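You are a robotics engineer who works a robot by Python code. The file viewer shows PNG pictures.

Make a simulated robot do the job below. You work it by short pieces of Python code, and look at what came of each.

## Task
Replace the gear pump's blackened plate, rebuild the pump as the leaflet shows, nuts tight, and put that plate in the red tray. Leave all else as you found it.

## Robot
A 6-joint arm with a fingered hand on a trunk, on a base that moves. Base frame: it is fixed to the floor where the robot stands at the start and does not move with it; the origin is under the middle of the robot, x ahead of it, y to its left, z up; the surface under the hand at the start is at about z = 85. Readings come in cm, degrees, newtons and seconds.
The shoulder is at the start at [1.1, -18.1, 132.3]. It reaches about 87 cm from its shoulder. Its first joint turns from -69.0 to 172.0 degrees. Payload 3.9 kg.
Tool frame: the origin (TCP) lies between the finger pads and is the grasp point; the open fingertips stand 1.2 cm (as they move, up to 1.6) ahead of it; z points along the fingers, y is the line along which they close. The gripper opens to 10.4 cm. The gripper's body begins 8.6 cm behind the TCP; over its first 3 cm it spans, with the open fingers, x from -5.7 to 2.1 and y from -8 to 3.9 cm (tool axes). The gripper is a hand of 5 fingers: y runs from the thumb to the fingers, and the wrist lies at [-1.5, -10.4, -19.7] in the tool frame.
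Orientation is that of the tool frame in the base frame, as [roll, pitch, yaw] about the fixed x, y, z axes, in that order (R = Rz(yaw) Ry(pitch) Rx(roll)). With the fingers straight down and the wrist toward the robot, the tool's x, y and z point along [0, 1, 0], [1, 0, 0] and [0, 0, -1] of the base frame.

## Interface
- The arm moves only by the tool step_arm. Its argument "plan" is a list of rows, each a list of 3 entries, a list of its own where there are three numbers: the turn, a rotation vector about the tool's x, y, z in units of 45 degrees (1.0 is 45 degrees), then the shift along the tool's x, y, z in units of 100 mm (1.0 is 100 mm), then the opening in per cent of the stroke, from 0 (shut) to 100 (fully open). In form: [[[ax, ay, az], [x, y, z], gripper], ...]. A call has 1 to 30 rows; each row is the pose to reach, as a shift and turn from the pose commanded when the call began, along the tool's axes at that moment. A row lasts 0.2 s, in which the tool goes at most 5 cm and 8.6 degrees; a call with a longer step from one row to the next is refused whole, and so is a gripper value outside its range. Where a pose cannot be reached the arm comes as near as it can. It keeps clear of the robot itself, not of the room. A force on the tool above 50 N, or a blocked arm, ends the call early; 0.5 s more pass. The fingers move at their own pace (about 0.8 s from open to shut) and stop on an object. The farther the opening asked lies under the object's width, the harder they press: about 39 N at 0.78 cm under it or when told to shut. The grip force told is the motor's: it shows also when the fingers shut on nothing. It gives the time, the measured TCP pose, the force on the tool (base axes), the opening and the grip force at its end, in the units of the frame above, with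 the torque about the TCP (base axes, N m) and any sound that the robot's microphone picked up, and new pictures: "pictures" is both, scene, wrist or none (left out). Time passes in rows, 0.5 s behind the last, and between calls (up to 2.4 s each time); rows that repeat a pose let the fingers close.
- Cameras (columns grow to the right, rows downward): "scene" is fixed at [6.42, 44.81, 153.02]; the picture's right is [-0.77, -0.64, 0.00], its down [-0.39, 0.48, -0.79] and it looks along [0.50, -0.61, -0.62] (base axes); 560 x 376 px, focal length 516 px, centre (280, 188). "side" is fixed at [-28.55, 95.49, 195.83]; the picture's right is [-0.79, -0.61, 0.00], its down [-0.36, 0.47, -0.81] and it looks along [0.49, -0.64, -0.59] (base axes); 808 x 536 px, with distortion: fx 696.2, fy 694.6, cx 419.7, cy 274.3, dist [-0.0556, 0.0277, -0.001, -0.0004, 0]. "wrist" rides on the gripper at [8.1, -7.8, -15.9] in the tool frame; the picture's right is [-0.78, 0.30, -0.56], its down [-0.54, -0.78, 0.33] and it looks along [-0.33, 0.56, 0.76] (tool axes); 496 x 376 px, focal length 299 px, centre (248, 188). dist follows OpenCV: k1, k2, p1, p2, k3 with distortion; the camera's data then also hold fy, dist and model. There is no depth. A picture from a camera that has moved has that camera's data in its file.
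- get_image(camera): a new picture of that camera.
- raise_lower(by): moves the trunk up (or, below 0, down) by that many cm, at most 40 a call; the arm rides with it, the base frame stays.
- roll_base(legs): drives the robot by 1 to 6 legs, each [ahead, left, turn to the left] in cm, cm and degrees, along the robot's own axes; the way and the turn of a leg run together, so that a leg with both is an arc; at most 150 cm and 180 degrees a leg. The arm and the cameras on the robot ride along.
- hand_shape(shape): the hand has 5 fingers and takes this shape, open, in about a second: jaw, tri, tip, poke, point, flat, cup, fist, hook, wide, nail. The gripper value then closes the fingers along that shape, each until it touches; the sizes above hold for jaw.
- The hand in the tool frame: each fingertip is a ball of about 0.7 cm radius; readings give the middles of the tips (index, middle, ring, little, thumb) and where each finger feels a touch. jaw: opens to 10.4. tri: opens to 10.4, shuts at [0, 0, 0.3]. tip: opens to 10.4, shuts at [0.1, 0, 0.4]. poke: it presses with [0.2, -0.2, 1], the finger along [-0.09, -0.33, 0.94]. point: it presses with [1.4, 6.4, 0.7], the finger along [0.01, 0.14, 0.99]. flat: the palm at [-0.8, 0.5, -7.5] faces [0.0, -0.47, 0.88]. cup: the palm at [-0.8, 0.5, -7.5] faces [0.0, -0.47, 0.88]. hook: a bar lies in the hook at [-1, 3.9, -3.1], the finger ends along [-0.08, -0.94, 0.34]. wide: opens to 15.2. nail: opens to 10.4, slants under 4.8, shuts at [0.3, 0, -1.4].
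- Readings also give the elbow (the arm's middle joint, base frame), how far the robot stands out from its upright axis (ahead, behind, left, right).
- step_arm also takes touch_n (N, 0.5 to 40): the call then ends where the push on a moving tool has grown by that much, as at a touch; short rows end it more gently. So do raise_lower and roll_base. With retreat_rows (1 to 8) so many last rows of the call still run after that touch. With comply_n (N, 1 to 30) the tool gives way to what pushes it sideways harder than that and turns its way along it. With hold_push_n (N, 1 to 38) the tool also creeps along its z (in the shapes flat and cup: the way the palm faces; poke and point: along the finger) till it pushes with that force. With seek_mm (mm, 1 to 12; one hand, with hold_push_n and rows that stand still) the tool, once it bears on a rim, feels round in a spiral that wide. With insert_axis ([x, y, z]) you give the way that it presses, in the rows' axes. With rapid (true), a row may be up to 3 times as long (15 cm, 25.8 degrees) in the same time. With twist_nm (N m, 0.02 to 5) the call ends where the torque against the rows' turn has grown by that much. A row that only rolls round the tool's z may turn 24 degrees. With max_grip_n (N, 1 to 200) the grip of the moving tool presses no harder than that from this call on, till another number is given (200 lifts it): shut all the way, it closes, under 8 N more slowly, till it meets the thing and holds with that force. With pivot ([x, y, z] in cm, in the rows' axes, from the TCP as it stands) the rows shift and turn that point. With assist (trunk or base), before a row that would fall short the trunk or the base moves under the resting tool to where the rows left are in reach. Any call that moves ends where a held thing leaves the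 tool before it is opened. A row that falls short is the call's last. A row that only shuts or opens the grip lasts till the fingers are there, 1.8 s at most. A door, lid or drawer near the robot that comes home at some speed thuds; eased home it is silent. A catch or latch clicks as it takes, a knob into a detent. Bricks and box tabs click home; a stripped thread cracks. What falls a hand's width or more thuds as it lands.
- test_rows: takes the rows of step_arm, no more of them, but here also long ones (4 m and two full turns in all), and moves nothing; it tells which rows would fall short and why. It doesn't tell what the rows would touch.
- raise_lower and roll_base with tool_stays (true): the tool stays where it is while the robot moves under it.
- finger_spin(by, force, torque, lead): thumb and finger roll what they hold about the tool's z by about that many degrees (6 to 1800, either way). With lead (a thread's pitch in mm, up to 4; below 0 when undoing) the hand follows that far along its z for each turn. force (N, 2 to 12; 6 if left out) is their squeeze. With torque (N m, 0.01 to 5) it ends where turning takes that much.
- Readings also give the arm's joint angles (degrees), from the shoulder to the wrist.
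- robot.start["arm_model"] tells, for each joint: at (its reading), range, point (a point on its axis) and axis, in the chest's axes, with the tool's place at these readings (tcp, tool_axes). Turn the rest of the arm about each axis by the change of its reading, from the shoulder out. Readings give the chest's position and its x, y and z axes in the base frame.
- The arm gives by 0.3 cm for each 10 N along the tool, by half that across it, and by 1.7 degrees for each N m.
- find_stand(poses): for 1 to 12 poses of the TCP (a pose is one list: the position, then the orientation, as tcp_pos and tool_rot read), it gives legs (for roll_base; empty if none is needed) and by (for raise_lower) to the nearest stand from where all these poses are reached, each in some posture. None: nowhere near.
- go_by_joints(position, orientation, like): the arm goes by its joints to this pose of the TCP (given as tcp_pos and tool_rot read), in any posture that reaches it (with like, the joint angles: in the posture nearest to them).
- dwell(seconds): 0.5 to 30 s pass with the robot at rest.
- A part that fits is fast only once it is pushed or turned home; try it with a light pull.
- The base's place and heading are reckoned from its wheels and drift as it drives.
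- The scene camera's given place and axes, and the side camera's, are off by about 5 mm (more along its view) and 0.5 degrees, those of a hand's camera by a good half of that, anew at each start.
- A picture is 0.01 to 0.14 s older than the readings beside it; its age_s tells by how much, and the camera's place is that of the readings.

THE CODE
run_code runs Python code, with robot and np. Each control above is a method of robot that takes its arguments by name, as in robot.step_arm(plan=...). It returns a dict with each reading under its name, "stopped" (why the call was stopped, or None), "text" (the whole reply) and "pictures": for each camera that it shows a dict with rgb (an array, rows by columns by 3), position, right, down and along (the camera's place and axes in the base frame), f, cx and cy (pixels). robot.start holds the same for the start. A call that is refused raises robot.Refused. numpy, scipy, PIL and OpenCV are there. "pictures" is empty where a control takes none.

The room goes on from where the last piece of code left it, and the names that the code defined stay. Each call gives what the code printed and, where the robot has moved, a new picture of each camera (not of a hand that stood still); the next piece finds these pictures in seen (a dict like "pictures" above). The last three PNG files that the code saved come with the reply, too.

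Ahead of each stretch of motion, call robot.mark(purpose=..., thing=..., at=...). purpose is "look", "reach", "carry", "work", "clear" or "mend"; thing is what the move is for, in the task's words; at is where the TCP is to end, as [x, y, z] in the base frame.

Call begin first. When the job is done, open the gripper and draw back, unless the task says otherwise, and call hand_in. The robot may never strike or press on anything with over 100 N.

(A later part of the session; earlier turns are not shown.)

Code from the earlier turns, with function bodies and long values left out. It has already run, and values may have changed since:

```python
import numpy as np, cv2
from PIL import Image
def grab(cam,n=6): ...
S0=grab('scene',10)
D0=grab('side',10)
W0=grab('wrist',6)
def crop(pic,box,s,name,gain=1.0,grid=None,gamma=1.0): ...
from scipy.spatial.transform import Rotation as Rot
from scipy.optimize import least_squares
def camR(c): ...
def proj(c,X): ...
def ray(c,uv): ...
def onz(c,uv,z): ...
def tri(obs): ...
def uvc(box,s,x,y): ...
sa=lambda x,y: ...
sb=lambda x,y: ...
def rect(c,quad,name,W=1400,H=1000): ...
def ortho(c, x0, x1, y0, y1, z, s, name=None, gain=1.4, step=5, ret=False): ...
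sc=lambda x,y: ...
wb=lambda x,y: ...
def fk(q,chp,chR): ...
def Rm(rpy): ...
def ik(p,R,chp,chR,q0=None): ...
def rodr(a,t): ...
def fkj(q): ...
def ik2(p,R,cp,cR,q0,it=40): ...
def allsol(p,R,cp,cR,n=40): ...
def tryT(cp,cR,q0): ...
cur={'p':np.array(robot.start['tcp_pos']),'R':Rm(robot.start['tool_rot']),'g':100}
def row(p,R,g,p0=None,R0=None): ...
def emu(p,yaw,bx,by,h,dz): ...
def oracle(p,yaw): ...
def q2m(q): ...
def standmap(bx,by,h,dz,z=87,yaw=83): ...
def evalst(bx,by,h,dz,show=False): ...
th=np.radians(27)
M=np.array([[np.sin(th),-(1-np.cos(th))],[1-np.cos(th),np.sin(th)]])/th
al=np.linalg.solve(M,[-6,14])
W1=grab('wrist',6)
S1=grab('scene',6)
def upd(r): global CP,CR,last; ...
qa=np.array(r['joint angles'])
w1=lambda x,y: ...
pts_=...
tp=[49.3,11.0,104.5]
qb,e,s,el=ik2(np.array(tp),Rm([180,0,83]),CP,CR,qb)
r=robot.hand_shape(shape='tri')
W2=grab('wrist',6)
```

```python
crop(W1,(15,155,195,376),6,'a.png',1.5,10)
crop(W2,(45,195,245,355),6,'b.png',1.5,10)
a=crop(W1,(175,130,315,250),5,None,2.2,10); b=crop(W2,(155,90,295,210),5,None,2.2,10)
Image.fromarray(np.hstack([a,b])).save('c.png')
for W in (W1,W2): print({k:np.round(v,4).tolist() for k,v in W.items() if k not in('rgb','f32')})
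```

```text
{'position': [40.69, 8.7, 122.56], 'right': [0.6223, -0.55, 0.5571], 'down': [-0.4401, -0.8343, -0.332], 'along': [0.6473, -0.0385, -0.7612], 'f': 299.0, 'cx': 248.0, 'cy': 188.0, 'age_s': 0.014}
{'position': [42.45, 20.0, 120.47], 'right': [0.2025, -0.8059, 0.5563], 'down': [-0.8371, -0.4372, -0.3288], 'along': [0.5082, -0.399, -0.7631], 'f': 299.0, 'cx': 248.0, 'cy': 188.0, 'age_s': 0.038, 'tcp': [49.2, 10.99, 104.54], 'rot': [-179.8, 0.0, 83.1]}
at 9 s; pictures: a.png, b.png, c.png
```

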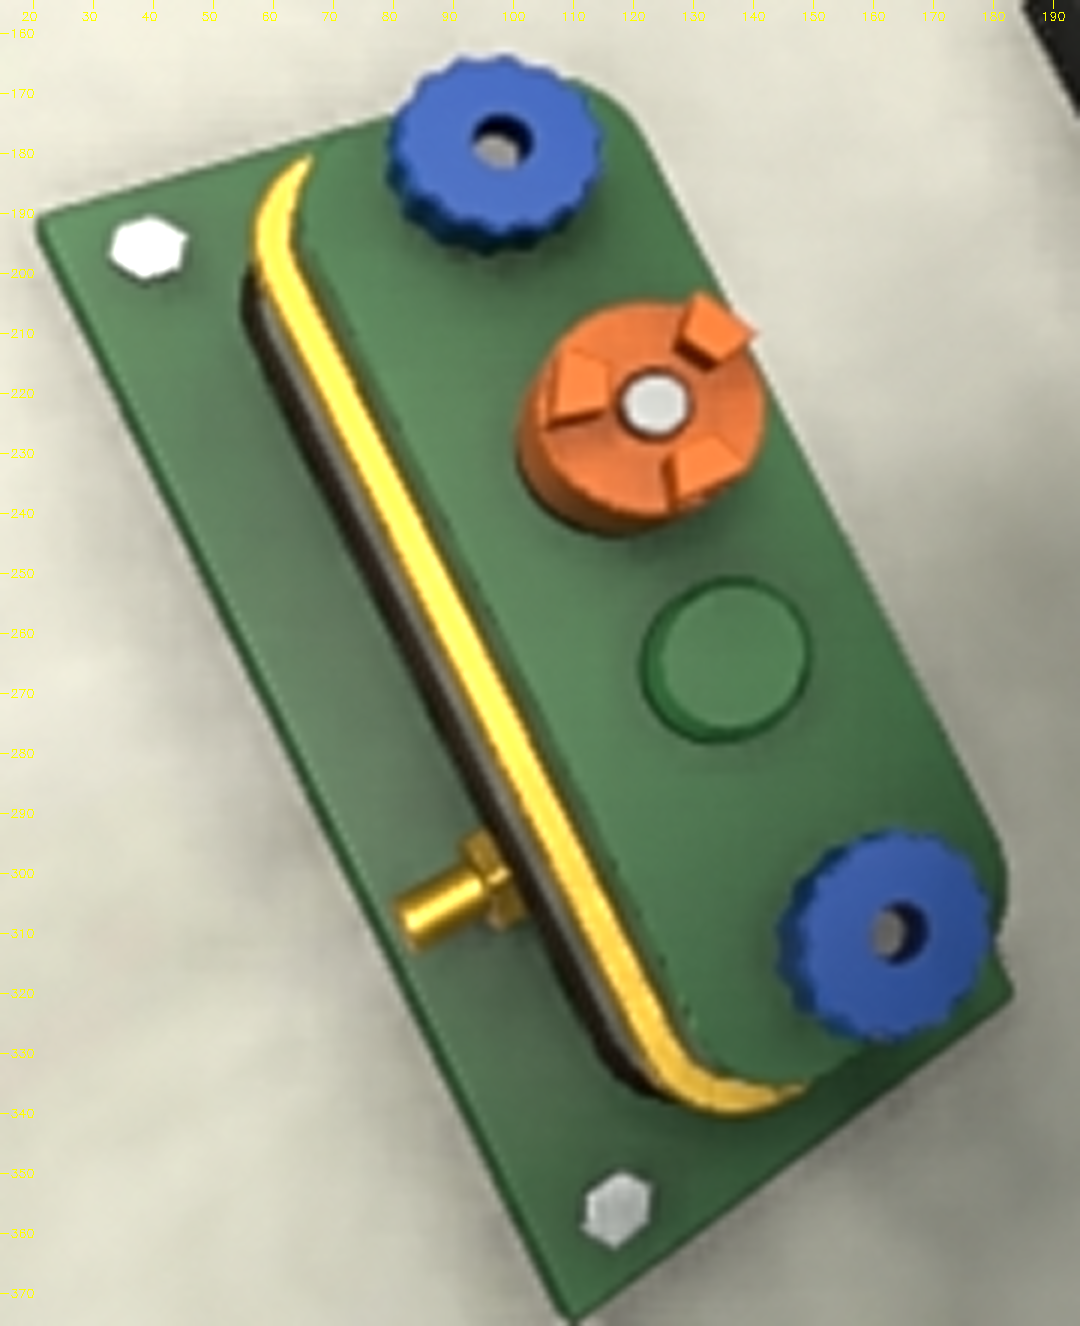

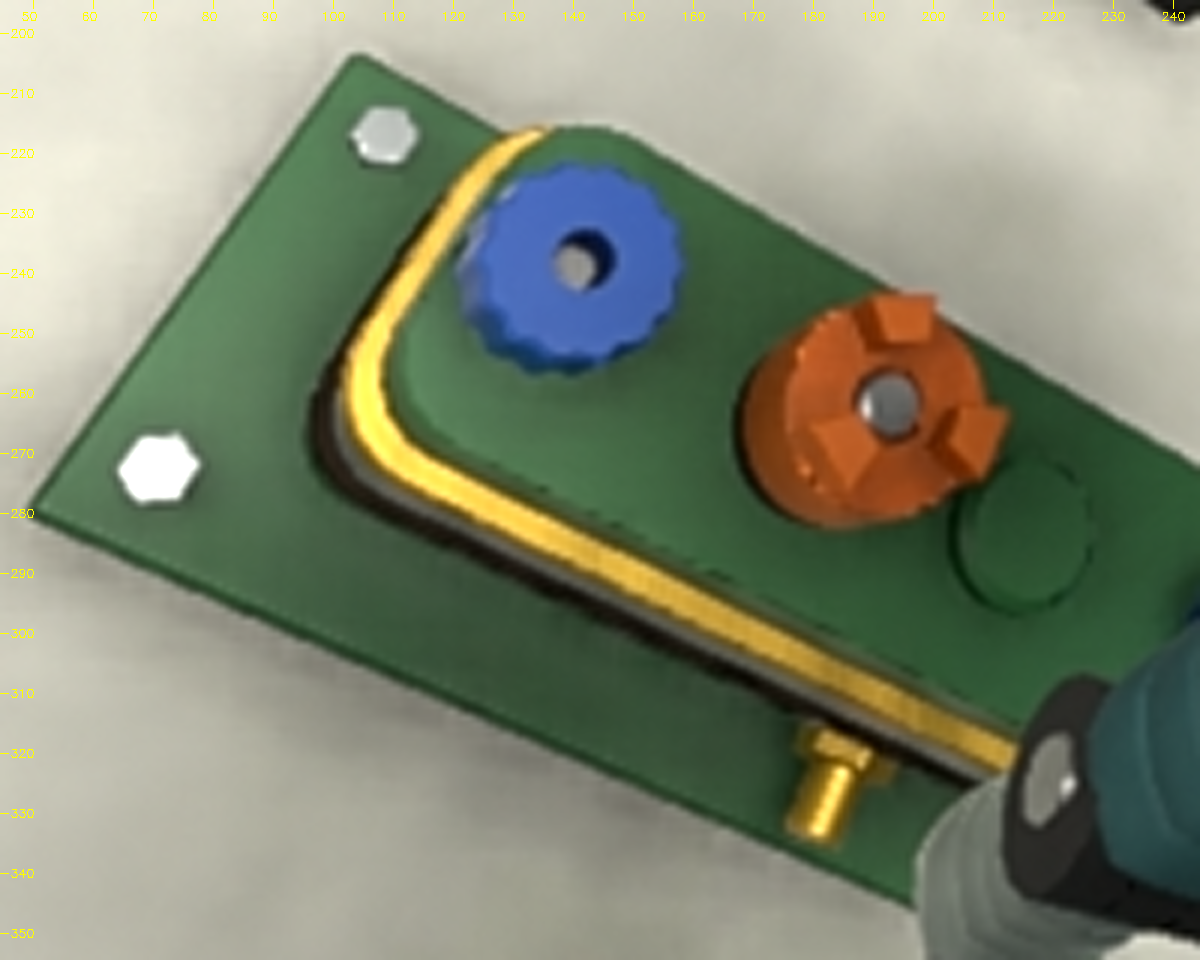

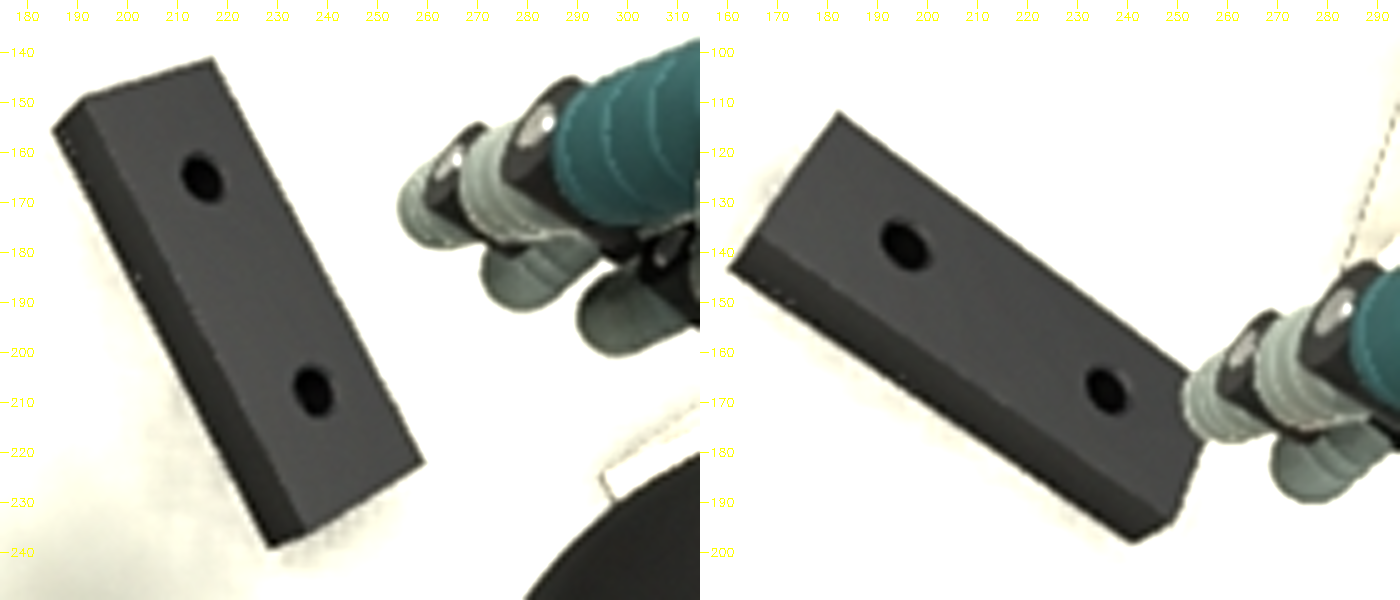

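```python
def mk(box,s): return lambda x,y:uvc(box,s,x,y)
a1=mk((15,155),6); a2=mk((45,195),6); h1=mk((175,130),5); h2=lambda x,y:uvc((155,90),5,x-700,y)
V={'S':S0,'D':D0,'W0':W0,'W1':W1,'W2':W2}
OBS={
'nutL':{'S':sa(278,443),'D':sb(518,541),'W1':a1(503,143),'W2':a2(585,259)},
'nutR':{'S':sa(811,107),'D':sb(815,351),'W1':a1(898,933)},
'coup':{'S':sa(474,291),'W1':a1(656,403),'W2':a2(890,405)},
'boss':{'S':sa(636,265),'D':sb(712,447),'W1':a1(734,654),'W2':a2(1026,531)},
'bolt1':{'S':sa(128,750),'D':sb(403,756),'W2':a2(385,134)},
'bolt2':{'S':sa(317,955),'D':sb(535,860),'W1':a1(149,247),'W2':a2(159,468)},
'bolt3':{'S':sa(1032,440),'D':sb(949,574),'W1':a1(619,1209)},
'hL':{'S':sc(184,517),'D':sb(197,465),'W1':h1(202,178),'W2':h2(906,244)},
'hR':{'S':sc(387,401),'D':sb(356,369),'W1':h1(313,391),'W2':h2(1106,391)},
'hc1':{'S':sc(39,535),'D':sb(71,483),'W1':h1(213,57),'W2':h2(838,111)},
'hc2':{'S':sc(437,312),'D':sb(388,292),'W1':h1(426,463)},
'hb1':{'S':sc(139,677),'D':sb(168,599),'W1':h1(51,131),'W2':h2(727,269)},
'hb2':{'S':sc(538,439),'D':sb(484,405),'W1':h1(271,550),'W2':h2(1133,544)},
'p1':{'S':sc(812,250),'D':sb(718,236),'W0':wb(68,202)},
'p2':{'S':sc(919,187),'D':sb(806,181),'W0':wb(322,404),'W1':w1(709,846)},
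'p3':{'S':sc(998,141),'D':sb(877,138),'W0':wb(511,557),'W1':w1(740,906)},
'p4':{'S':sc(1095,86),'D':sb(963,87),'W0':wb(736,737)},
'lfTL':{'S':uvc((95,0),5,38,293),'D':uvc((275,130),7,31,407),'W1':w1(1219,338)},
'lfTR':{'S':uvc((95,0),5,860,27),'D':uvc((275,130),7,877,47),'W0':uvc((60,0),3.5,1266,92)},
'lfBack':{'S':uvc((95,0),5,122,812),'D':uvc((275,130),7,46,964),'W2':w1(757,220)},
}
FT=[([0.68,5.79,0.31],h1(437,211)),([-1.13,5.93,0.4],h1(521,272)),([-2.85,5.93,0.05],h1(616,317)),([-0.84,5.93,0.42],h2(1311,464))]
R2=Rm(W2['rot']); CT={'position':R2.T@(W2['position']-W2['tcp']),'right':R2.T@W2['right'],'down':R2.T@W2['down'],'along':R2.T@W2['along'],'f':299.,'cx':248.,'cy':188.}
print(CT)
for p,uv in FT: print(proj(CT,p)[0],np.array(uv))
def adj(c,d):  # offset in the camera's own axes: d[:3] cm, d[3:] deg
    R=camR(c); U,_,Vt=np.linalg.svd(R); R=U@Vt
    o=dict(c); o['position']=np.array(c['position'])+R.T@d[:3]
    Rn=Rot.from_rotvec(np.radians(d[3:6])).as_matrix().T@R; o['right'],o['down'],o['along']=Rn; return o
def drift(c,d):
    Rz=Rm([0,0,d[2]]); o=dict(c); o['position']=Rz@c['position']+[d[0],d[1],0]
    for k in('right','down','along'): o[k]=Rz@c[k]
    return o
def BA(extra=None,verbose=True):
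    names=list(OBS); wv=[k for k in V if k[0]=='W']
    X0=np.array([tri([(V[v],uv) for v,uv in OBS[n].items()])[0] for n in names])
    n0=21+6*len(wv)
    def cams(x):
        C={'S':adj(V['S'],x[6:12]),'D':adj(V['D'],x[12:18])}
        for i,k in enumerate(wv): C[k]=adj(V[k],x[:6]+x[21+6*i:27+6*i])
        C['W0']=drift(C['W0'],x[18:21]); return C
    def f(x):
        C=cams(x); X=x[n0:].reshape(-1,3); r=[]
        for n,P_ in zip(names,X):
            for v,uv in OBS[n].items(): r+=list((proj(C[v],P_)[0]-uv)/0.4)
        ct=adj(CT,x[:6])
        for p,uv in FT: r+=list((proj(ct,p)[0]-uv)/0.8)
        r+=list(x[:6]/[.25,.25,.3,.3,.3,.3])+list(x[6:12]/[.5,.5,1,.5,.5,.5])+list(x[12:18]/[.5,.5,1,.5,.5,.5])+list(x[18:21]/[.5,.5,.5])
        for i in range(len(wv)): r+=list(x[21+6*i:27+6*i]/[.04,.04,.04,.08,.08,.08])
        if extra: r+=extra(dict(zip(names,X)))
        return np.array(r)
    s=least_squares(f,np.r_[np.zeros(n0),X0.ravel()],loss='soft_l1'); x=s.x; C=cams(x); X=dict(zip(names,x[n0:].reshape(-1,3)))
    cov=np.linalg.inv(s.jac.T@s.jac); sd=np.sqrt(np.diag(cov))
    if verbose:
        print('cost',s.cost,'wrist',x[:6],sd[:6],'\nS',x[6:12],'D',x[12:18],'drift',x[18:21])
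        for i,n in enumerate(names): print(n,X[n],sd[n0+3*i:n0+3*i+3],{v:np.round(proj(C[v],X[n])[0]-uv,1).tolist() for v,uv in OBS[n].items()})
        print([np.round(proj(adj(CT,x[:6]),p)[0]-uv,1) for p,uv in FT])
    return x,C,X
def lev(X):
    e=[(X['nutL'][2]-X['nutR'][2]),X['bolt1'][2]-X['bolt2'][2],X['bolt3'][2]-X['bolt2'][2],X['hL'][2]-X['hR'][2],X['hc1'][2]-X['hR'][2],X['hc2'][2]-X['hR'][2],X['hb1'][2]-X['hb2'][2],X['p1'][2]-X['p2'][2],X['p3'][2]-X['p2'][2],X['p4'][2]-X['p2'][2],X['lfTL'][2]-X['lfTR'][2],(X['lfBack'][2]-X['hb1'][2]-0.1)/3]
    return [v/0.04 for v in e]
xb,C,X=BA(lev)
```

```text
{'position': array([  8.13,  -7.84, -15.9 ]), 'right': array([-0.78,  0.3 , -0.56]), 'down': array([-0.53, -0.78,  0.33]), 'along': array([-0.34,  0.56,  0.76]), 'f': 299.0, 'cx': 248.0, 'cy': 188.0}
[258.4  171.52] [261.9 171.7]
[276.08 183.53] [278.7 183.9]
[295.19 193.82] [297.7 192.9]
[273.12 181.59] [276.7 182.3]
cost 12.161764636867135 wrist [-0.22  0.02  0.    0.08 -0.01 -0.11] [0.08 0.07 0.18 0.16 0.18 0.2 ] 
S [ 0.19  0.02 -0.19 -0.34 -0.18  0.36] D [-0.04  0.1  -0.13 -0.15  0.25  0.26] drift [-0.1  -0.03 -0.12]
nutL [49.58 15.65 95.92] [0.12 0.09 0.18] {'S': [0.2, 0.1], 'D': [0.0, 0.0], 'W1': [0.1, -0.5], 'W2': [0.1, 0.2]}
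nutR [47.95  3.16 95.93] [0.13 0.1  0.18] {'S': [0.0, 0.1], 'D': [0.0, 0.2], 'W1': [0.1, -0.0]}
coup [49.02 11.21 96.71] [0.12 0.08 0.18] {'S': [0.0, -0.4], 'W1': [0.0, 0.1], 'W2': [-0.3, -0.0]}
boss [48.57  7.65 94.7 ] [0.12 0.09 0.19] {'S': [-0.2, 0.1], 'D': [0.0, 0.1], 'W1': [-0.3, 0.1], 'W2': [0.3, -0.2]}
bolt1 [53.13 18.02 86.5 ] [0.14 0.1  0.22] {'S': [-0.0, -0.1], 'D': [-0.2, 0.1], 'W2': [0.0, 0.1]}
bolt2 [46.77 18.84 86.5 ] [0.13 0.11 0.21] {'S': [-0.1, -0.1], 'D': [0.1, -0.1], 'W1': [-0.0, 0.2], 'W2': [-0.2, -0.1]}
bolt3 [44.46  0.74 86.5 ] [0.13 0.13 0.21] {'S': [0.1, -0.0], 'D': [0.1, 0.0], 'W1': [0.0, -0.0]}
hL [67.36 12.62 87.55] [0.19 0.1  0.23] {'S': [0.1, 0.1], 'D': [-0.2, -0.0], 'W1': [0.3, 0.0], 'W2': [-0.1, 0.1]}
hR [66.45  5.68 87.54] [0.18 0.11 0.23] {'S': [0.1, 0.4], 'D': [0.1, 0.1], 'W1': [0.1, -0.1], 'W2': [0.2, -0.1]}
hc1 [70.18 15.7  87.53] [0.2  0.11 0.23] {'S': [-0.0, -0.3], 'D': [0.0, -0.5], 'W1': [-0.2, 0.1], 'W2': [-0.2, -0.1]}
hc2 [68.47  1.91 87.54] [0.2  0.13 0.23] {'S': [0.1, -0.2], 'D': [-0.1, 0.2], 'W1': [-0.0, -0.0]}
hb1 [65.4  16.29 85.22] [0.18 0.1  0.25] {'S': [0.0, 0.1], 'D': [-0.1, -0.1], 'W1': [0.0, -0.1], 'W2': [0.0, 0.1]}
hb2 [63.69  2.46 85.23] [0.17 0.13 0.25] {'S': [-0.2, 0.2], 'D': [-0.2, -0.1], 'W1': [-0.1, 0.2], 'W2': [0.1, 0.0]}
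p1 [61.65 -8.05 87.09] [0.19 0.2  0.25] {'S': [0.2, -0.0], 'D': [-0.1, -0.1], 'W0': [-0.0, -0.1]}
p2 [ 61.09 -12.51  87.1 ] [0.2  0.21 0.25] {'S': [-0.2, 0.2], 'D': [0.2, -0.1], 'W0': [0.0, 0.0], 'W1': [0.0, 0.0]}
p3 [ 60.61 -16.06  87.11] [0.2  0.23 0.25] {'S': [0.0, 0.1], 'D': [0.1, -0.1], 'W0': [0.1, -0.0], 'W1': [-0.1, -0.0]}
p4 [ 60.03 -20.51  87.1 ] [0.22 0.25 0.25] {'S': [-0.1, -0.0], 'D': [0.0, -0.1], 'W0': [-0.1, 0.1]}
lfTL [ 90.88  -4.61 111.89] [0.36 0.19 0.19] {'S': [0.0, -0.3], 'D': [0.1, 0.1], 'W1': [-0.1, -0.0]}
lfTR [ 85.49 -46.12 111.89] [0.41 0.41 0.19] {'S': [-0.0, -0.1], 'D': [0.1, -0.0], 'W0': [-0.1, 0.0]}
lfBack [95.26 -5.26 85.31] [0.38 0.24 0.27] {'S': [-0.0, 0.2], 'D': [0.0, 0.2], 'W2': [0.4, -0.1]}
[array([-0.4, -0. ]), array([ 0.3, -0.2]), array([0.4, 1.2]), array([-0.6, -0.5])]
at 9 s; pictures: none, as the robot has not moved
```

```python
YAW=82.55; U=np.array([np.cos(np.radians(YAW)),np.sin(np.radians(YAW)),0]); Vv=np.array([U[1],-U[0],0]); Z=np.array([0,0,1.])
PC=np.array([48.78,9.42,0])
def pw(u,v,z,O=None): return (PC if O is None else O)+u*U+v*Vv+z*Z
def plane(c,O,e1,e2,r1,r2,s,gain=1.5,step=1,gamma=1.0):
    # columns: r1[0]->r1[1] along e1 ; rows: r2[0]->r2[1] along e2
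    W=int(abs(r1[1]-r1[0])*s); H=int(abs(r2[1]-r2[0])*s)
    A=r1[0]+np.sign(r1[1]-r1[0])*(np.arange(W)+.5)/s; B=r2[0]+np.sign(r2[1]-r2[0])*(np.arange(H)+.5)/s
    Xp=O+A[None,:,None]*e1+B[:,None,None]*e2
    uv=proj(c,Xp.reshape(-1,3)).reshape(H,W,2).astype(np.float32)
    a=cv2.remap(np.asarray(c.get('f32',c['rgb']),np.float32),uv[...,0],uv[...,1],cv2.INTER_CUBIC)
    if gain is None: return a,A,B
    a=np.clip(255*(np.clip(a,0,255)/255)**gamma*gain,0,255).astype(np.uint8).copy()
    for x in np.arange(np.ceil(min(r1)/step)*step,max(r1),step):
        q=int(abs(x-r1[0])*s); cv2.putText(a,'%g'%x,(q-6,12),0,0.4,(255,0,255),1)
        for y in np.arange(np.ceil(min(r2)/step)*step,max(r2),step):
            cv2.circle(a,(q,int(abs(y-r2[0])*s)),1,(255,0,255),-1)
    for y in np.arange(np.ceil(min(r2)/step)*step,max(r2),step): cv2.putText(a,'%g'%y,(2,int(abs(y-r2[0])*s)+4),0,0.4,(255,0,255),1)
    return a
def save(ims,name,ax=0): Image.fromarray(np.concatenate(ims,ax)).save(name)
SP=(X['p1']+X['p2']+X['p3']+X['p4'])/4; print(SP)
save([plane(C['W0'],SP,U,Vv,(9,-9),(4,-4),60),plane(C['W1'],pw(0,0,94.4),U,Vv,(9,-9),(4,-4),60)],'a.png')
save([plane(C['S'],pw(0,-2.3,0),U,Z,(10,-10),(98,85),50),plane(C['S'],pw(0,0,0),U,Z,(10,-10),(99,92),50)],'b.png')
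```

```text
[ 60.84 -14.28  87.1 ]
at 9 s; pictures: a.png, b.png
```

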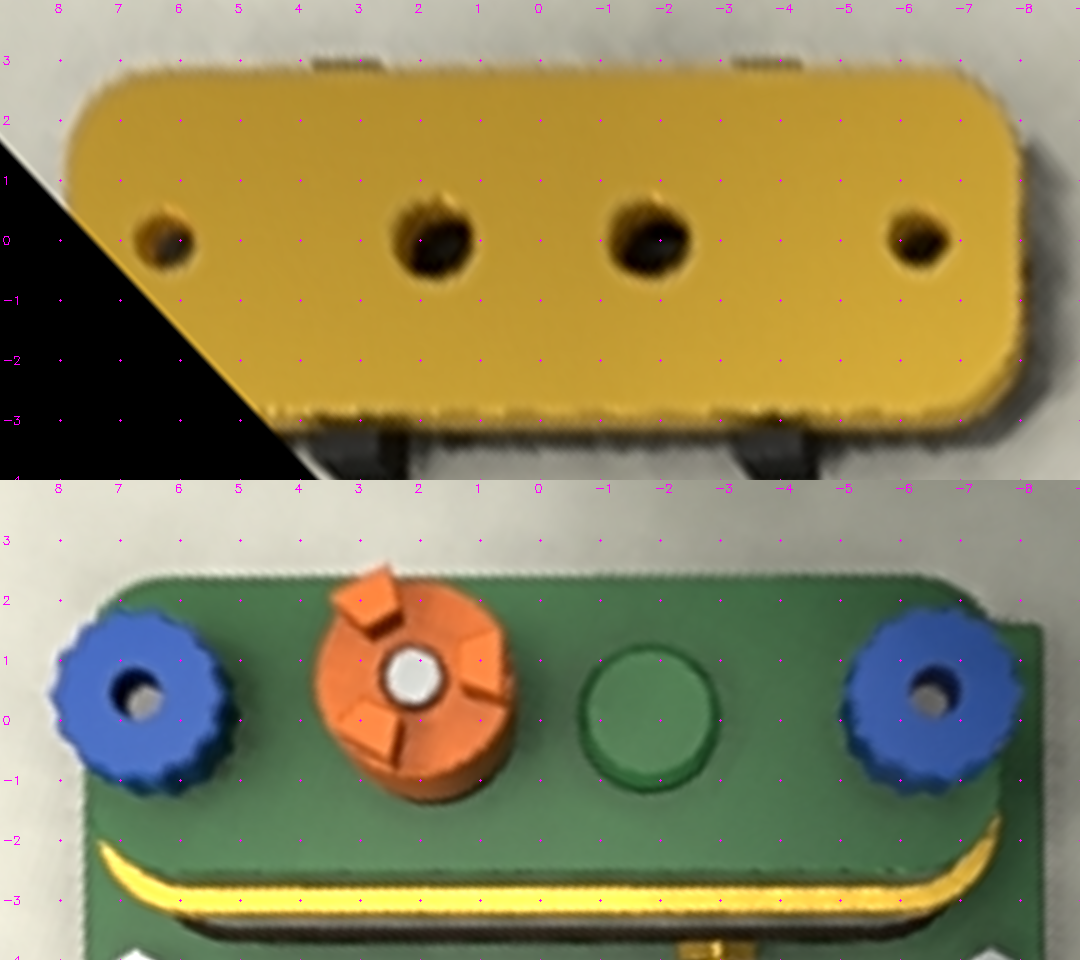

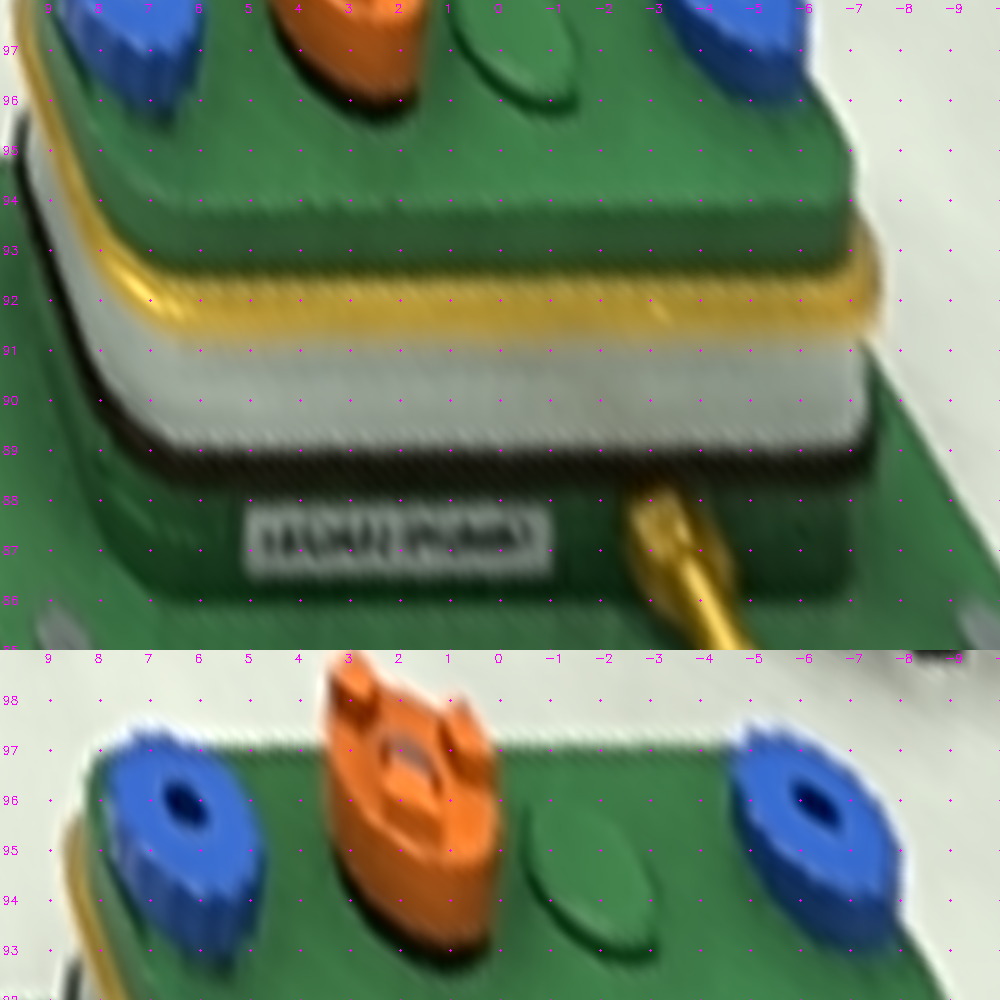

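```python
from scipy.spatial.transform import Slerp
def RY(yaw): return Rm([180,0,yaw])
def meas(): return np.array(last['tcp_pos'],float),Rm(last['tool_rot'])
def brief(r):
    ks=['t','stopped','tcp_pos','tool_rot','ft_force','torque','grip_width','grip_force']
    known=set(ks)|{'text','pictures','shape','fingertips','joint angles','elbow','trunk travel left (down, up)','robot x, y, heading','stands out','chest position','chest axes'}
    print(' '.join('%s=%s'%(k,r.get(k)) for k in ks),'q',[round(x) for x in r['joint angles']],{k:r[k] for k in r if k not in known})
def G(w): return float(np.clip(w/10.4*100,0,100))
def mkrows(wps,blend=1.5,base=None):
    # wps: (p, yaw|R|None, g|None, cm per row)
    p0,R0=meas() if base is None else base
    P_=[p0];Rs=[R0];Gs=[cur['g']];T_=[0]
    for p,R,g,v in wps:
        p=np.array(p,float); R=Rs[-1] if R is None else (RY(R) if np.isscalar(R) else R); g=Gs[-1] if g is None else g
        ang=np.degrees(Rot.from_matrix(Rs[-1].T@R).magnitude())
        T_.append(T_[-1]+max(np.linalg.norm(p-P_[-1])/v,ang/6.5,abs(g-Gs[-1])/25,0.3)); P_.append(p);Rs.append(R);Gs.append(g)
    P_=np.array(P_);T_=np.array(T_); sl=Slerp(T_,Rot.from_matrix(np.array(Rs)))
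    n=int(np.ceil(T_[-1]+blend)); ts=np.linspace(-blend/2,T_[-1]+blend/2,n+1)[1:]; out=[]
    for t in ts:
        tt=np.clip(t+np.linspace(-blend/2,blend/2,9),0,T_[-1])
        p=np.array([np.interp(tt,T_,P_[:,i]).mean() for i in range(3)]); R=sl(tt).mean().as_matrix(); g=np.interp(tt,T_,Gs).mean()
        out.append((p,R,float(np.clip(g,0,100))))
    return out,(p0,R0)
def go(wps,blend=1.5,hold=0,test=True,quiet=False,base=None,**kw):
    out,(p0,R0)=mkrows(wps,blend,base); out+=[out[-1]]*hold
    rows=[row(p,R,g,p0,R0) for p,R,g in out]
    assert len(rows)<=30,len(rows)
    if test:
        t=robot.test_rows(plan=rows)['text']
        if 'every row is in reach' not in t: raise RuntimeError(t)
    r=robot.step_arm(plan=rows,**kw); upd(r); cur['g']=out[-1][2]
    if not quiet: brief(r)
    return r
def grip(g,n=1,**kw):
    r=robot.step_arm(plan=[[[0,0,0],[0,0,0],float(g)]]*n,**kw); upd(r); cur['g']=g; brief(r); print('  tips',r['fingertips']); return r
def wrist(n=4):
    W=grab('wrist',n); W['tcp']=np.array(last['tcp_pos']); W['rot']=list(last['tool_rot']); c=adj(W,xb[:6]); c['raw']=W; return c
def draw(c,box,s,curves,name=None,gain=1.5,gamma=1.0):
    a=crop(c,box,s,None,gain,10,gamma)
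    for cv_ in curves:
        uv=(proj(c,cv_)-box[:2]+0.5)*s
        for q in uv: cv2.circle(a,(int(round(q[0])),int(round(q[1]))),1,(255,0,255),-1)
    if name: Image.fromarray(a).save(name)
    return a
def circ(p,r,n=24): 
    t=np.linspace(0,2*np.pi,n,endpoint=False); return np.array(p)+r*np.stack([np.cos(t),np.sin(t),0*t],1)
DRV=pw(1.8,0,0); IDL=pw(-1.8,0,0); SL=pw(6.3,0,0); SR=pw(-6.3,0,0)
robot.mark(purpose='reach',thing='orange coupling',at=list(DRV+96.1*Z))
go([(DRV+99.5*Z,YAW,G(5.0),2.0),(DRV+96.1*Z,YAW,None,1.2)]); print(last['fingertips'])
W3=wrist()
draw(W3,(100,150,320,330),5,[circ(DRV+96.7*Z,1.5),circ(DRV+96.7*Z,.45,12),circ(SL+95.9*Z,1.42),circ(DRV+94.7*Z,1.5)],'a.png')
```

```text
t=11.3 stopped=None tcp_pos=[49.3, 11.23, 96.08] tool_rot=[-179.9, -0.1, 82.4] ft_force=[-0.2, -1.5, 0.7] torque=[-0.01, -0.03, 0.0] grip_width=5.0 grip_force=0.0 q [14, -2, 0, 107, -22, -89, 29] {"joints allow a turn about the tool's z of": [70.0, -130.0]}
[[0.86, 3.18, 0.4], [-0.88, 3.17, 0.45], [-2.48, -0.72, -5.45], [-3.51, -0.89, -6.19], [-0.04, -3.31, 0.34]]
at 11 s; pictures: scene, wrist, side, a.png
```

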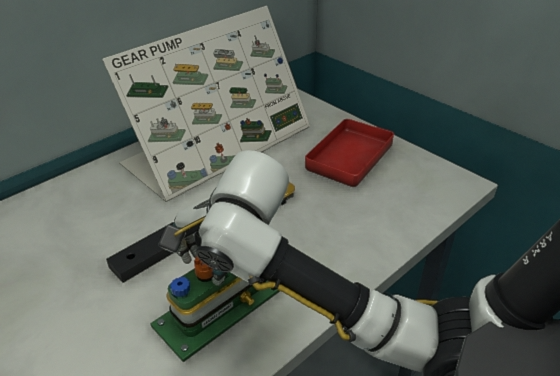

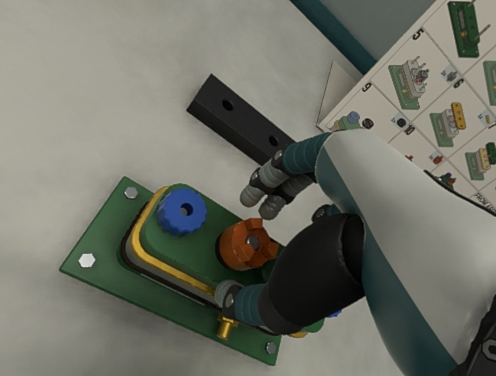

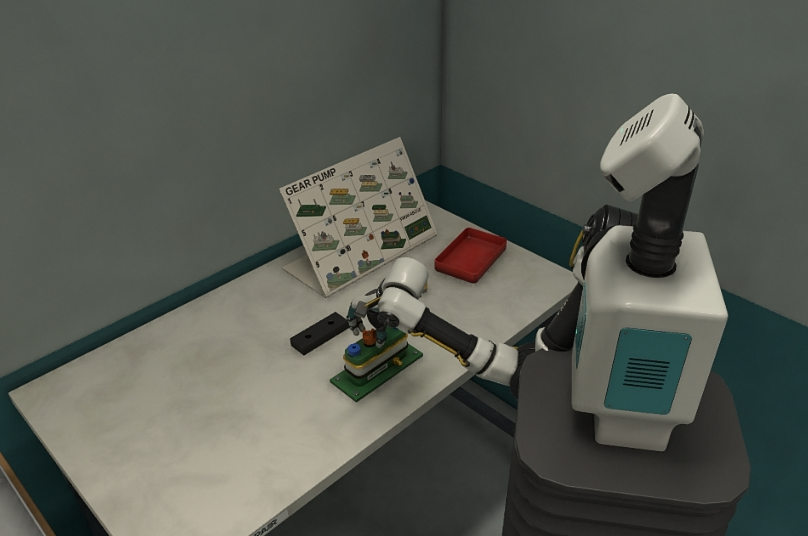

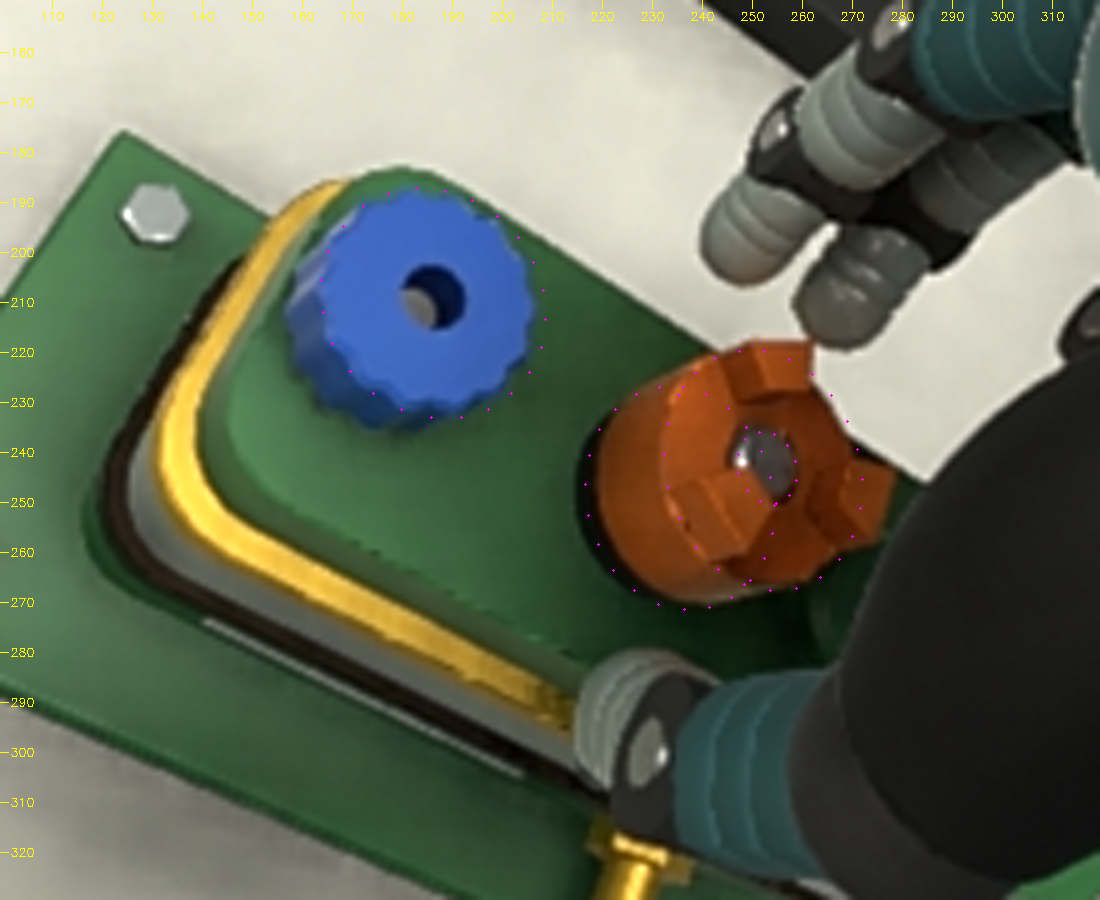

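```python
a3=mk((100,150),5)
V['W3']=W3['raw']
OBS['nutL']['W3']=a3(433,297); OBS['bolt1']['W3']=a3(156,212)
crop(W3,(50,230,130,290),8,'a.png',1.3,10); crop(W3,(180,65,320,180),6,'b.png',2.2,10); crop(W3,(225,210,295,370),6,'c.png',1.8,10)
```

```text
at 11 s; pictures: a.png, b.png, c.png
```

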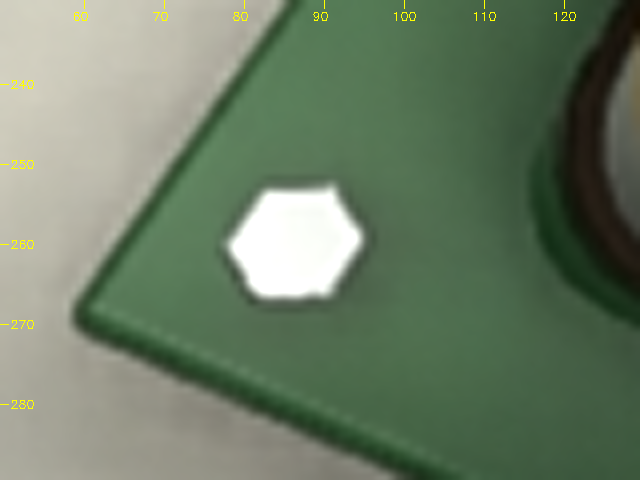

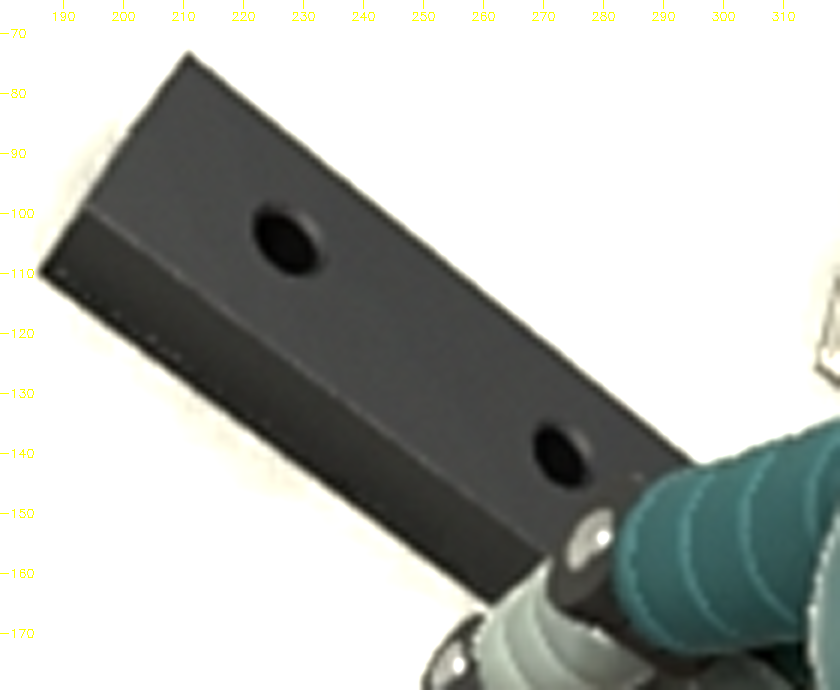

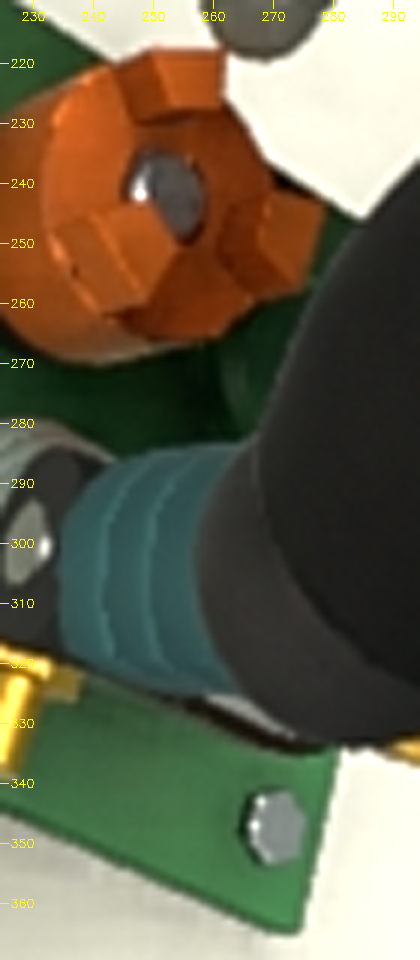

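```python
b3=mk((180,65),6); c3=mk((225,210),6)
OBS['bolt2']['W3']=uvc((50,230),8,296,242); OBS['hL']['W3']=b3(288,239); OBS['hR']['W3']=b3(562,455); OBS['hc1']['W3']=b3(189,50); OBS['hb1']['W3']=b3(36,272)
OBS['bolt3']['W3']=c3(277,826); OBS['coup']['W3']=c3(165,194)
FT+=[([0.86,3.18,0.4],a3(750,236)),([-0.88,3.17,0.45],a3(844,301))]
xb,C,X=BA(lev)
print((X['nutL']+X['nutR'])/2, np.degrees(np.arctan2(*(X['nutL']-X['nutR'])[1::-1])),np.linalg.norm(X['nutL']-X['nutR']))
```

```text
cost 17.130903096953297 wrist [-0.24  0.08 -0.02  0.12 -0.05 -0.05] [0.07 0.07 0.17 0.15 0.16 0.18] 
S [ 0.23  0.08 -0.32 -0.34 -0.19  0.44] D [-0.02  0.16 -0.37 -0.16  0.25  0.33] drift [-0.14 -0.02 -0.15]
nutL [49.57 15.7  95.84] [0.1  0.08 0.15] {'S': [0.1, 0.2], 'D': [0.0, 0.1], 'W1': [0.1, -0.5], 'W2': [-0.0, 0.1], 'W3': [0.2, 0.0]}
nutR [47.93  3.17 95.85] [0.11 0.09 0.15] {'S': [0.1, 0.1], 'D': [0.1, 0.2], 'W1': [0.1, -0.0]}
coup [49.   11.24 96.64] [0.1  0.08 0.14] {'S': [0.0, -0.3], 'W1': [0.1, 0.1], 'W2': [-0.3, -0.1], 'W3': [0.0, 0.1]}
boss [48.54  7.68 94.62] [0.11 0.09 0.16] {'S': [-0.2, 0.1], 'D': [0.1, 0.1], 'W1': [-0.3, 0.1], 'W2': [0.3, -0.2]}
bolt1 [53.12 18.09 86.44] [0.11 0.09 0.18] {'S': [-0.1, -0.1], 'D': [-0.2, 0.1], 'W2': [-0.0, 0.0], 'W3': [0.1, 0.1]}
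bolt2 [46.75 18.91 86.44] [0.11 0.1  0.17] {'S': [-0.0, -0.1], 'D': [0.1, -0.1], 'W1': [0.0, 0.2], 'W2': [-0.2, -0.1], 'W3': [-0.0, -0.0]}
bolt3 [44.42  0.78 86.44] [0.12 0.12 0.17] {'S': [0.1, -0.0], 'D': [0.1, 0.0], 'W1': [-0.1, -0.0], 'W3': [0.0, -0.1]}
hL [67.35 12.67 87.53] [0.16 0.09 0.2 ] {'S': [0.1, 0.1], 'D': [-0.1, -0.1], 'W1': [0.3, -0.0], 'W2': [-0.1, 0.1], 'W3': [-0.1, -0.0]}
hR [66.43  5.71 87.52] [0.15 0.11 0.19] {'S': [0.2, 0.3], 'D': [0.1, 0.1], 'W1': [0.1, -0.1], 'W2': [0.3, -0.1], 'W3': [-0.2, -0.0]}
hc1 [70.19 15.74 87.52] [0.17 0.1  0.2 ] {'S': [-0.0, -0.4], 'D': [0.0, -0.5], 'W1': [-0.2, 0.1], 'W2': [-0.1, -0.1], 'W3': [-0.2, 0.0]}
hc2 [68.43  1.95 87.52] [0.17 0.12 0.2 ] {'S': [0.1, -0.2], 'D': [-0.1, 0.1], 'W1': [-0.0, -0.1]}
hb1 [65.4  16.36 85.18] [0.15 0.09 0.21] {'S': [-0.1, 0.1], 'D': [-0.1, -0.1], 'W1': [0.0, -0.2], 'W2': [-0.0, 0.1], 'W3': [0.1, 0.1]}
hb2 [63.67  2.5  85.18] [0.15 0.12 0.21] {'S': [-0.2, 0.2], 'D': [-0.2, -0.1], 'W1': [-0.1, 0.1], 'W2': [0.2, 0.1]}
p1 [61.6  -8.   87.06] [0.18 0.18 0.22] {'S': [0.1, 0.0], 'D': [-0.1, -0.1], 'W0': [-0.0, -0.0]}
p2 [ 61.04 -12.47  87.07] [0.18 0.19 0.22] {'S': [-0.2, 0.2], 'D': [0.2, -0.1], 'W0': [0.0, 0.0], 'W1': [0.0, 0.0]}
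p3 [ 60.56 -16.02  87.07] [0.19 0.21 0.22] {'S': [-0.0, 0.1], 'D': [0.1, -0.0], 'W0': [0.1, -0.0], 'W1': [-0.1, -0.0]}
p4 [ 59.96 -20.48  87.06] [0.21 0.23 0.23] {'S': [-0.1, -0.1], 'D': [0.0, -0.1], 'W0': [-0.1, 0.0]}
lfTL [ 90.93  -4.65 111.85] [0.31 0.19 0.18] {'S': [0.0, -0.2], 'D': [0.0, 0.2], 'W1': [-0.0, -0.0]}
lfTR [ 85.46 -46.19 111.86] [0.38 0.38 0.18] {'S': [-0.1, -0.1], 'D': [0.1, -0.0], 'W0': [-0.1, 0.1]}
lfBack [95.29 -5.25 85.27] [0.34 0.23 0.24] {'S': [-0.0, 0.2], 'D': [0.0, 0.2], 'W2': [0.5, -0.1]}
[array([-0. , -0.6]), array([ 0.7, -0.7]), array([0.8, 0.6]), array([-0.2, -1.1]), array([-0.4,  1.2]), array([-1. ,  1.2])]
[48.75  9.44 95.85] 82.54887911785103 12.632855521811297
at 11 s; pictures: none, as the robot has not moved
```

```python
PC=np.array([48.75,9.44,0]); DRV=pw(1.8,0,0); IDL=pw(-1.8,0,0); SL=pw(6.3,0,0); SR=pw(-6.3,0,0)
go([(DRV+96.05*Z,YAW,G(3.8),1.0)],blend=0.5)
r=grip(0,max_grip_n=25); print(r['text'])
r=robot.dwell(seconds=0.5); upd(r); brief(r)
```

```text
t=11.9 stopped=None tcp_pos=[48.92, 11.09, 95.99] tool_rot=[179.9, 0.3, 82.5] ft_force=[0.2, 0.8, 0.0] torque=[-0.03, 0.03, -0.01] grip_width=3.87 grip_force=0.1 q [14, -3, 0, 108, -23, -89, 28] {"joints allow a turn about the tool's z of": [70.0, -130.0]}
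t=12.7 stopped=None tcp_pos=[48.9, 11.22, 96.1] tool_rot=[179.8, 0.3, 82.5] ft_force=[1.4, -0.9, 0.2] torque=[-0.02, -0.04, 0.0] grip_width=1.87 grip_force=9.2 q [14, -3, 0, 108, -23, -89, 28] {'mean force': [0.26, 0.09, 0.33], 'touch': [[0.73, 1.51, 0.56], [-0.73, 1.5, 0.52], None, None, [0.04, -1.35, 0.28]], "joints allow a turn about the tool's z of": [70.0, -130.0]}
  tips [[0.92, 1.75, 0.49], [-0.96, 1.81, 0.51], [-2.46, -0.75, -5.45], [-3.64, -0.85, -6.08], [0.06, -1.9, 0.25]]
t: 12.7
tcp_pos: [48.9, 11.22, 96.1]
tool_rot: [179.8, 0.3, 82.5]
ft_force: [1.4, -0.9, 0.2]
mean force: [0.26, 0.09, 0.33]
torque: [-0.02, -0.04, 0.0]
grip_width: 1.87
grip_force: 9.2
shape: tri
fingertips: [[0.92, 1.75, 0.49], [-0.96, 1.81, 0.51], [-2.46, -0.75, -5.45], [-3.64, -0.85, -6.08], [0.06, -1.9, 0.25]]
touch: [[0.73, 1.51, 0.56], [-0.73, 1.5, 0.52], -, -, [0.04, -1.35, 0.28]]
joint angles: [13.5, -2.7, 0.0, 107.9, -23.2, -89.1, 28.4]
elbow: [12.06, 4.66, 101.13]
joints allow a turn about the tool's z of: [70.0, -130.0]
trunk travel left (down, up): [-42.5, 3.2]
robot x, y, heading: [-5.82, 14.09, 27.5]
stands out: [52.0, 31.5, 28.9, 34.1]
chest position: [-8.28, 12.31, 132.43]
chest axes: [[0.887, 0.4618, -0.0039], [-0.4618, 0.887, 0.0021], [0.0045, -0.0001, 1.0]]
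t=13.2 stopped=None tcp_pos=[48.87, 11.23, 96.05] tool_rot=[179.9, 0.3, 82.5] ft_force=[0.5, 0.5, -0.1] torque=[-0.02, 0.02, -0.01] grip_width=1.92 grip_force=24.8 q [14, -3, 0, 108, -23, -89, 28] {'mean force': [0.38, -0.31, -0.04], 'touch': [[0.88, 1.39, 0.37], [-0.84, 1.6, 0.58], None, None, [-0.08, -1.33, 0.24]]}
at 13 s; pictures: scene, wrist, side
```

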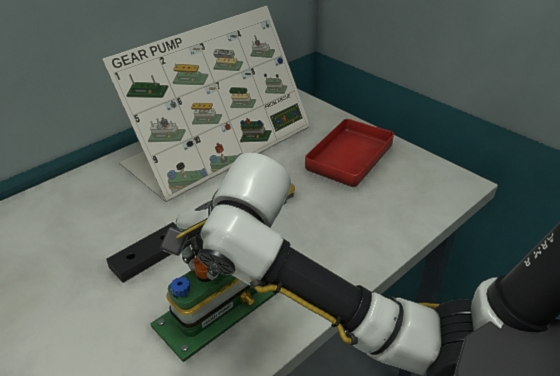

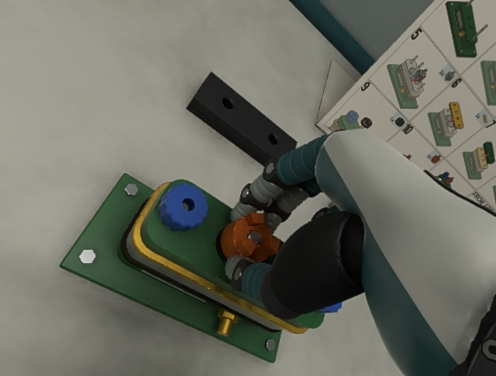

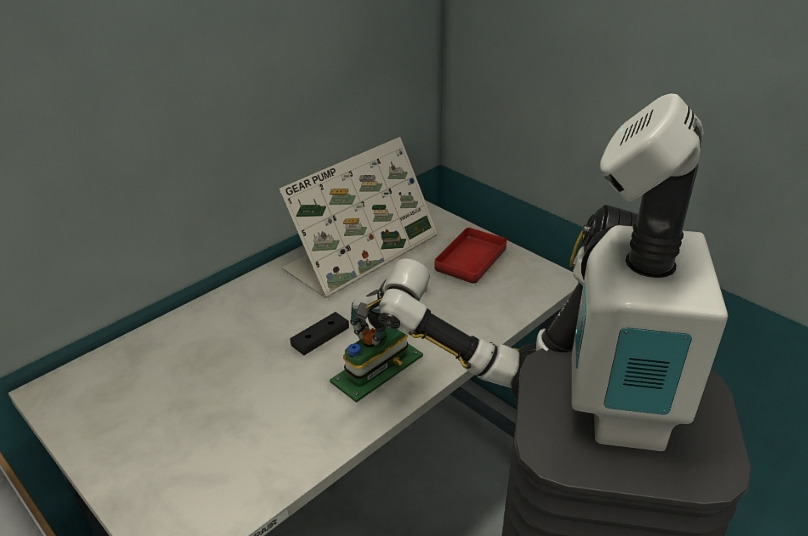

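```python
REC={}
REC['coup_pump']=dict(p=np.array([48.89,11.21,96.06]),rot=last['tool_rot'],tips=last['fingertips']); Wc0=wrist()
robot.mark(purpose='work',thing='orange coupling',at=list(DRV+99.3*Z))
p,R=meas()
go([(p+3.2*Z,None,None,0.45)],blend=1,touch_n=28); print(last['fingertips'])
Wc1=wrist()
save([crop(Wc0,(190,170,310,300),5,None,1.8,10),crop(Wc1,(190,170,310,300),5,None,1.8,10)],'a.png',1)
```

```text
t=15.4 stopped=None tcp_pos=[48.72, 11.3, 99.38] tool_rot=[179.8, 0.2, 82.5] ft_force=[0.4, 0.0, -0.6] torque=[0.02, 0.04, 0.01] grip_width=1.62 grip_force=17.4 q [17, -3, 0, 111, -24, -95, 26] {'touch': [[0.86, 1.31, 0.42], [-0.79, 1.4, 0.54], None, None, [-0.01, -1.34, 0.22]], "joints allow a turn about the tool's z of": [60.0, -120.0]}
[[0.98, 1.46, 0.4], [-0.92, 1.56, 0.36], [-2.49, -0.44, -6.58], [-3.68, -0.5, -7.12], [0.06, -1.47, 0.3]]
at 15 s; pictures: scene, wrist, side, a.png
```

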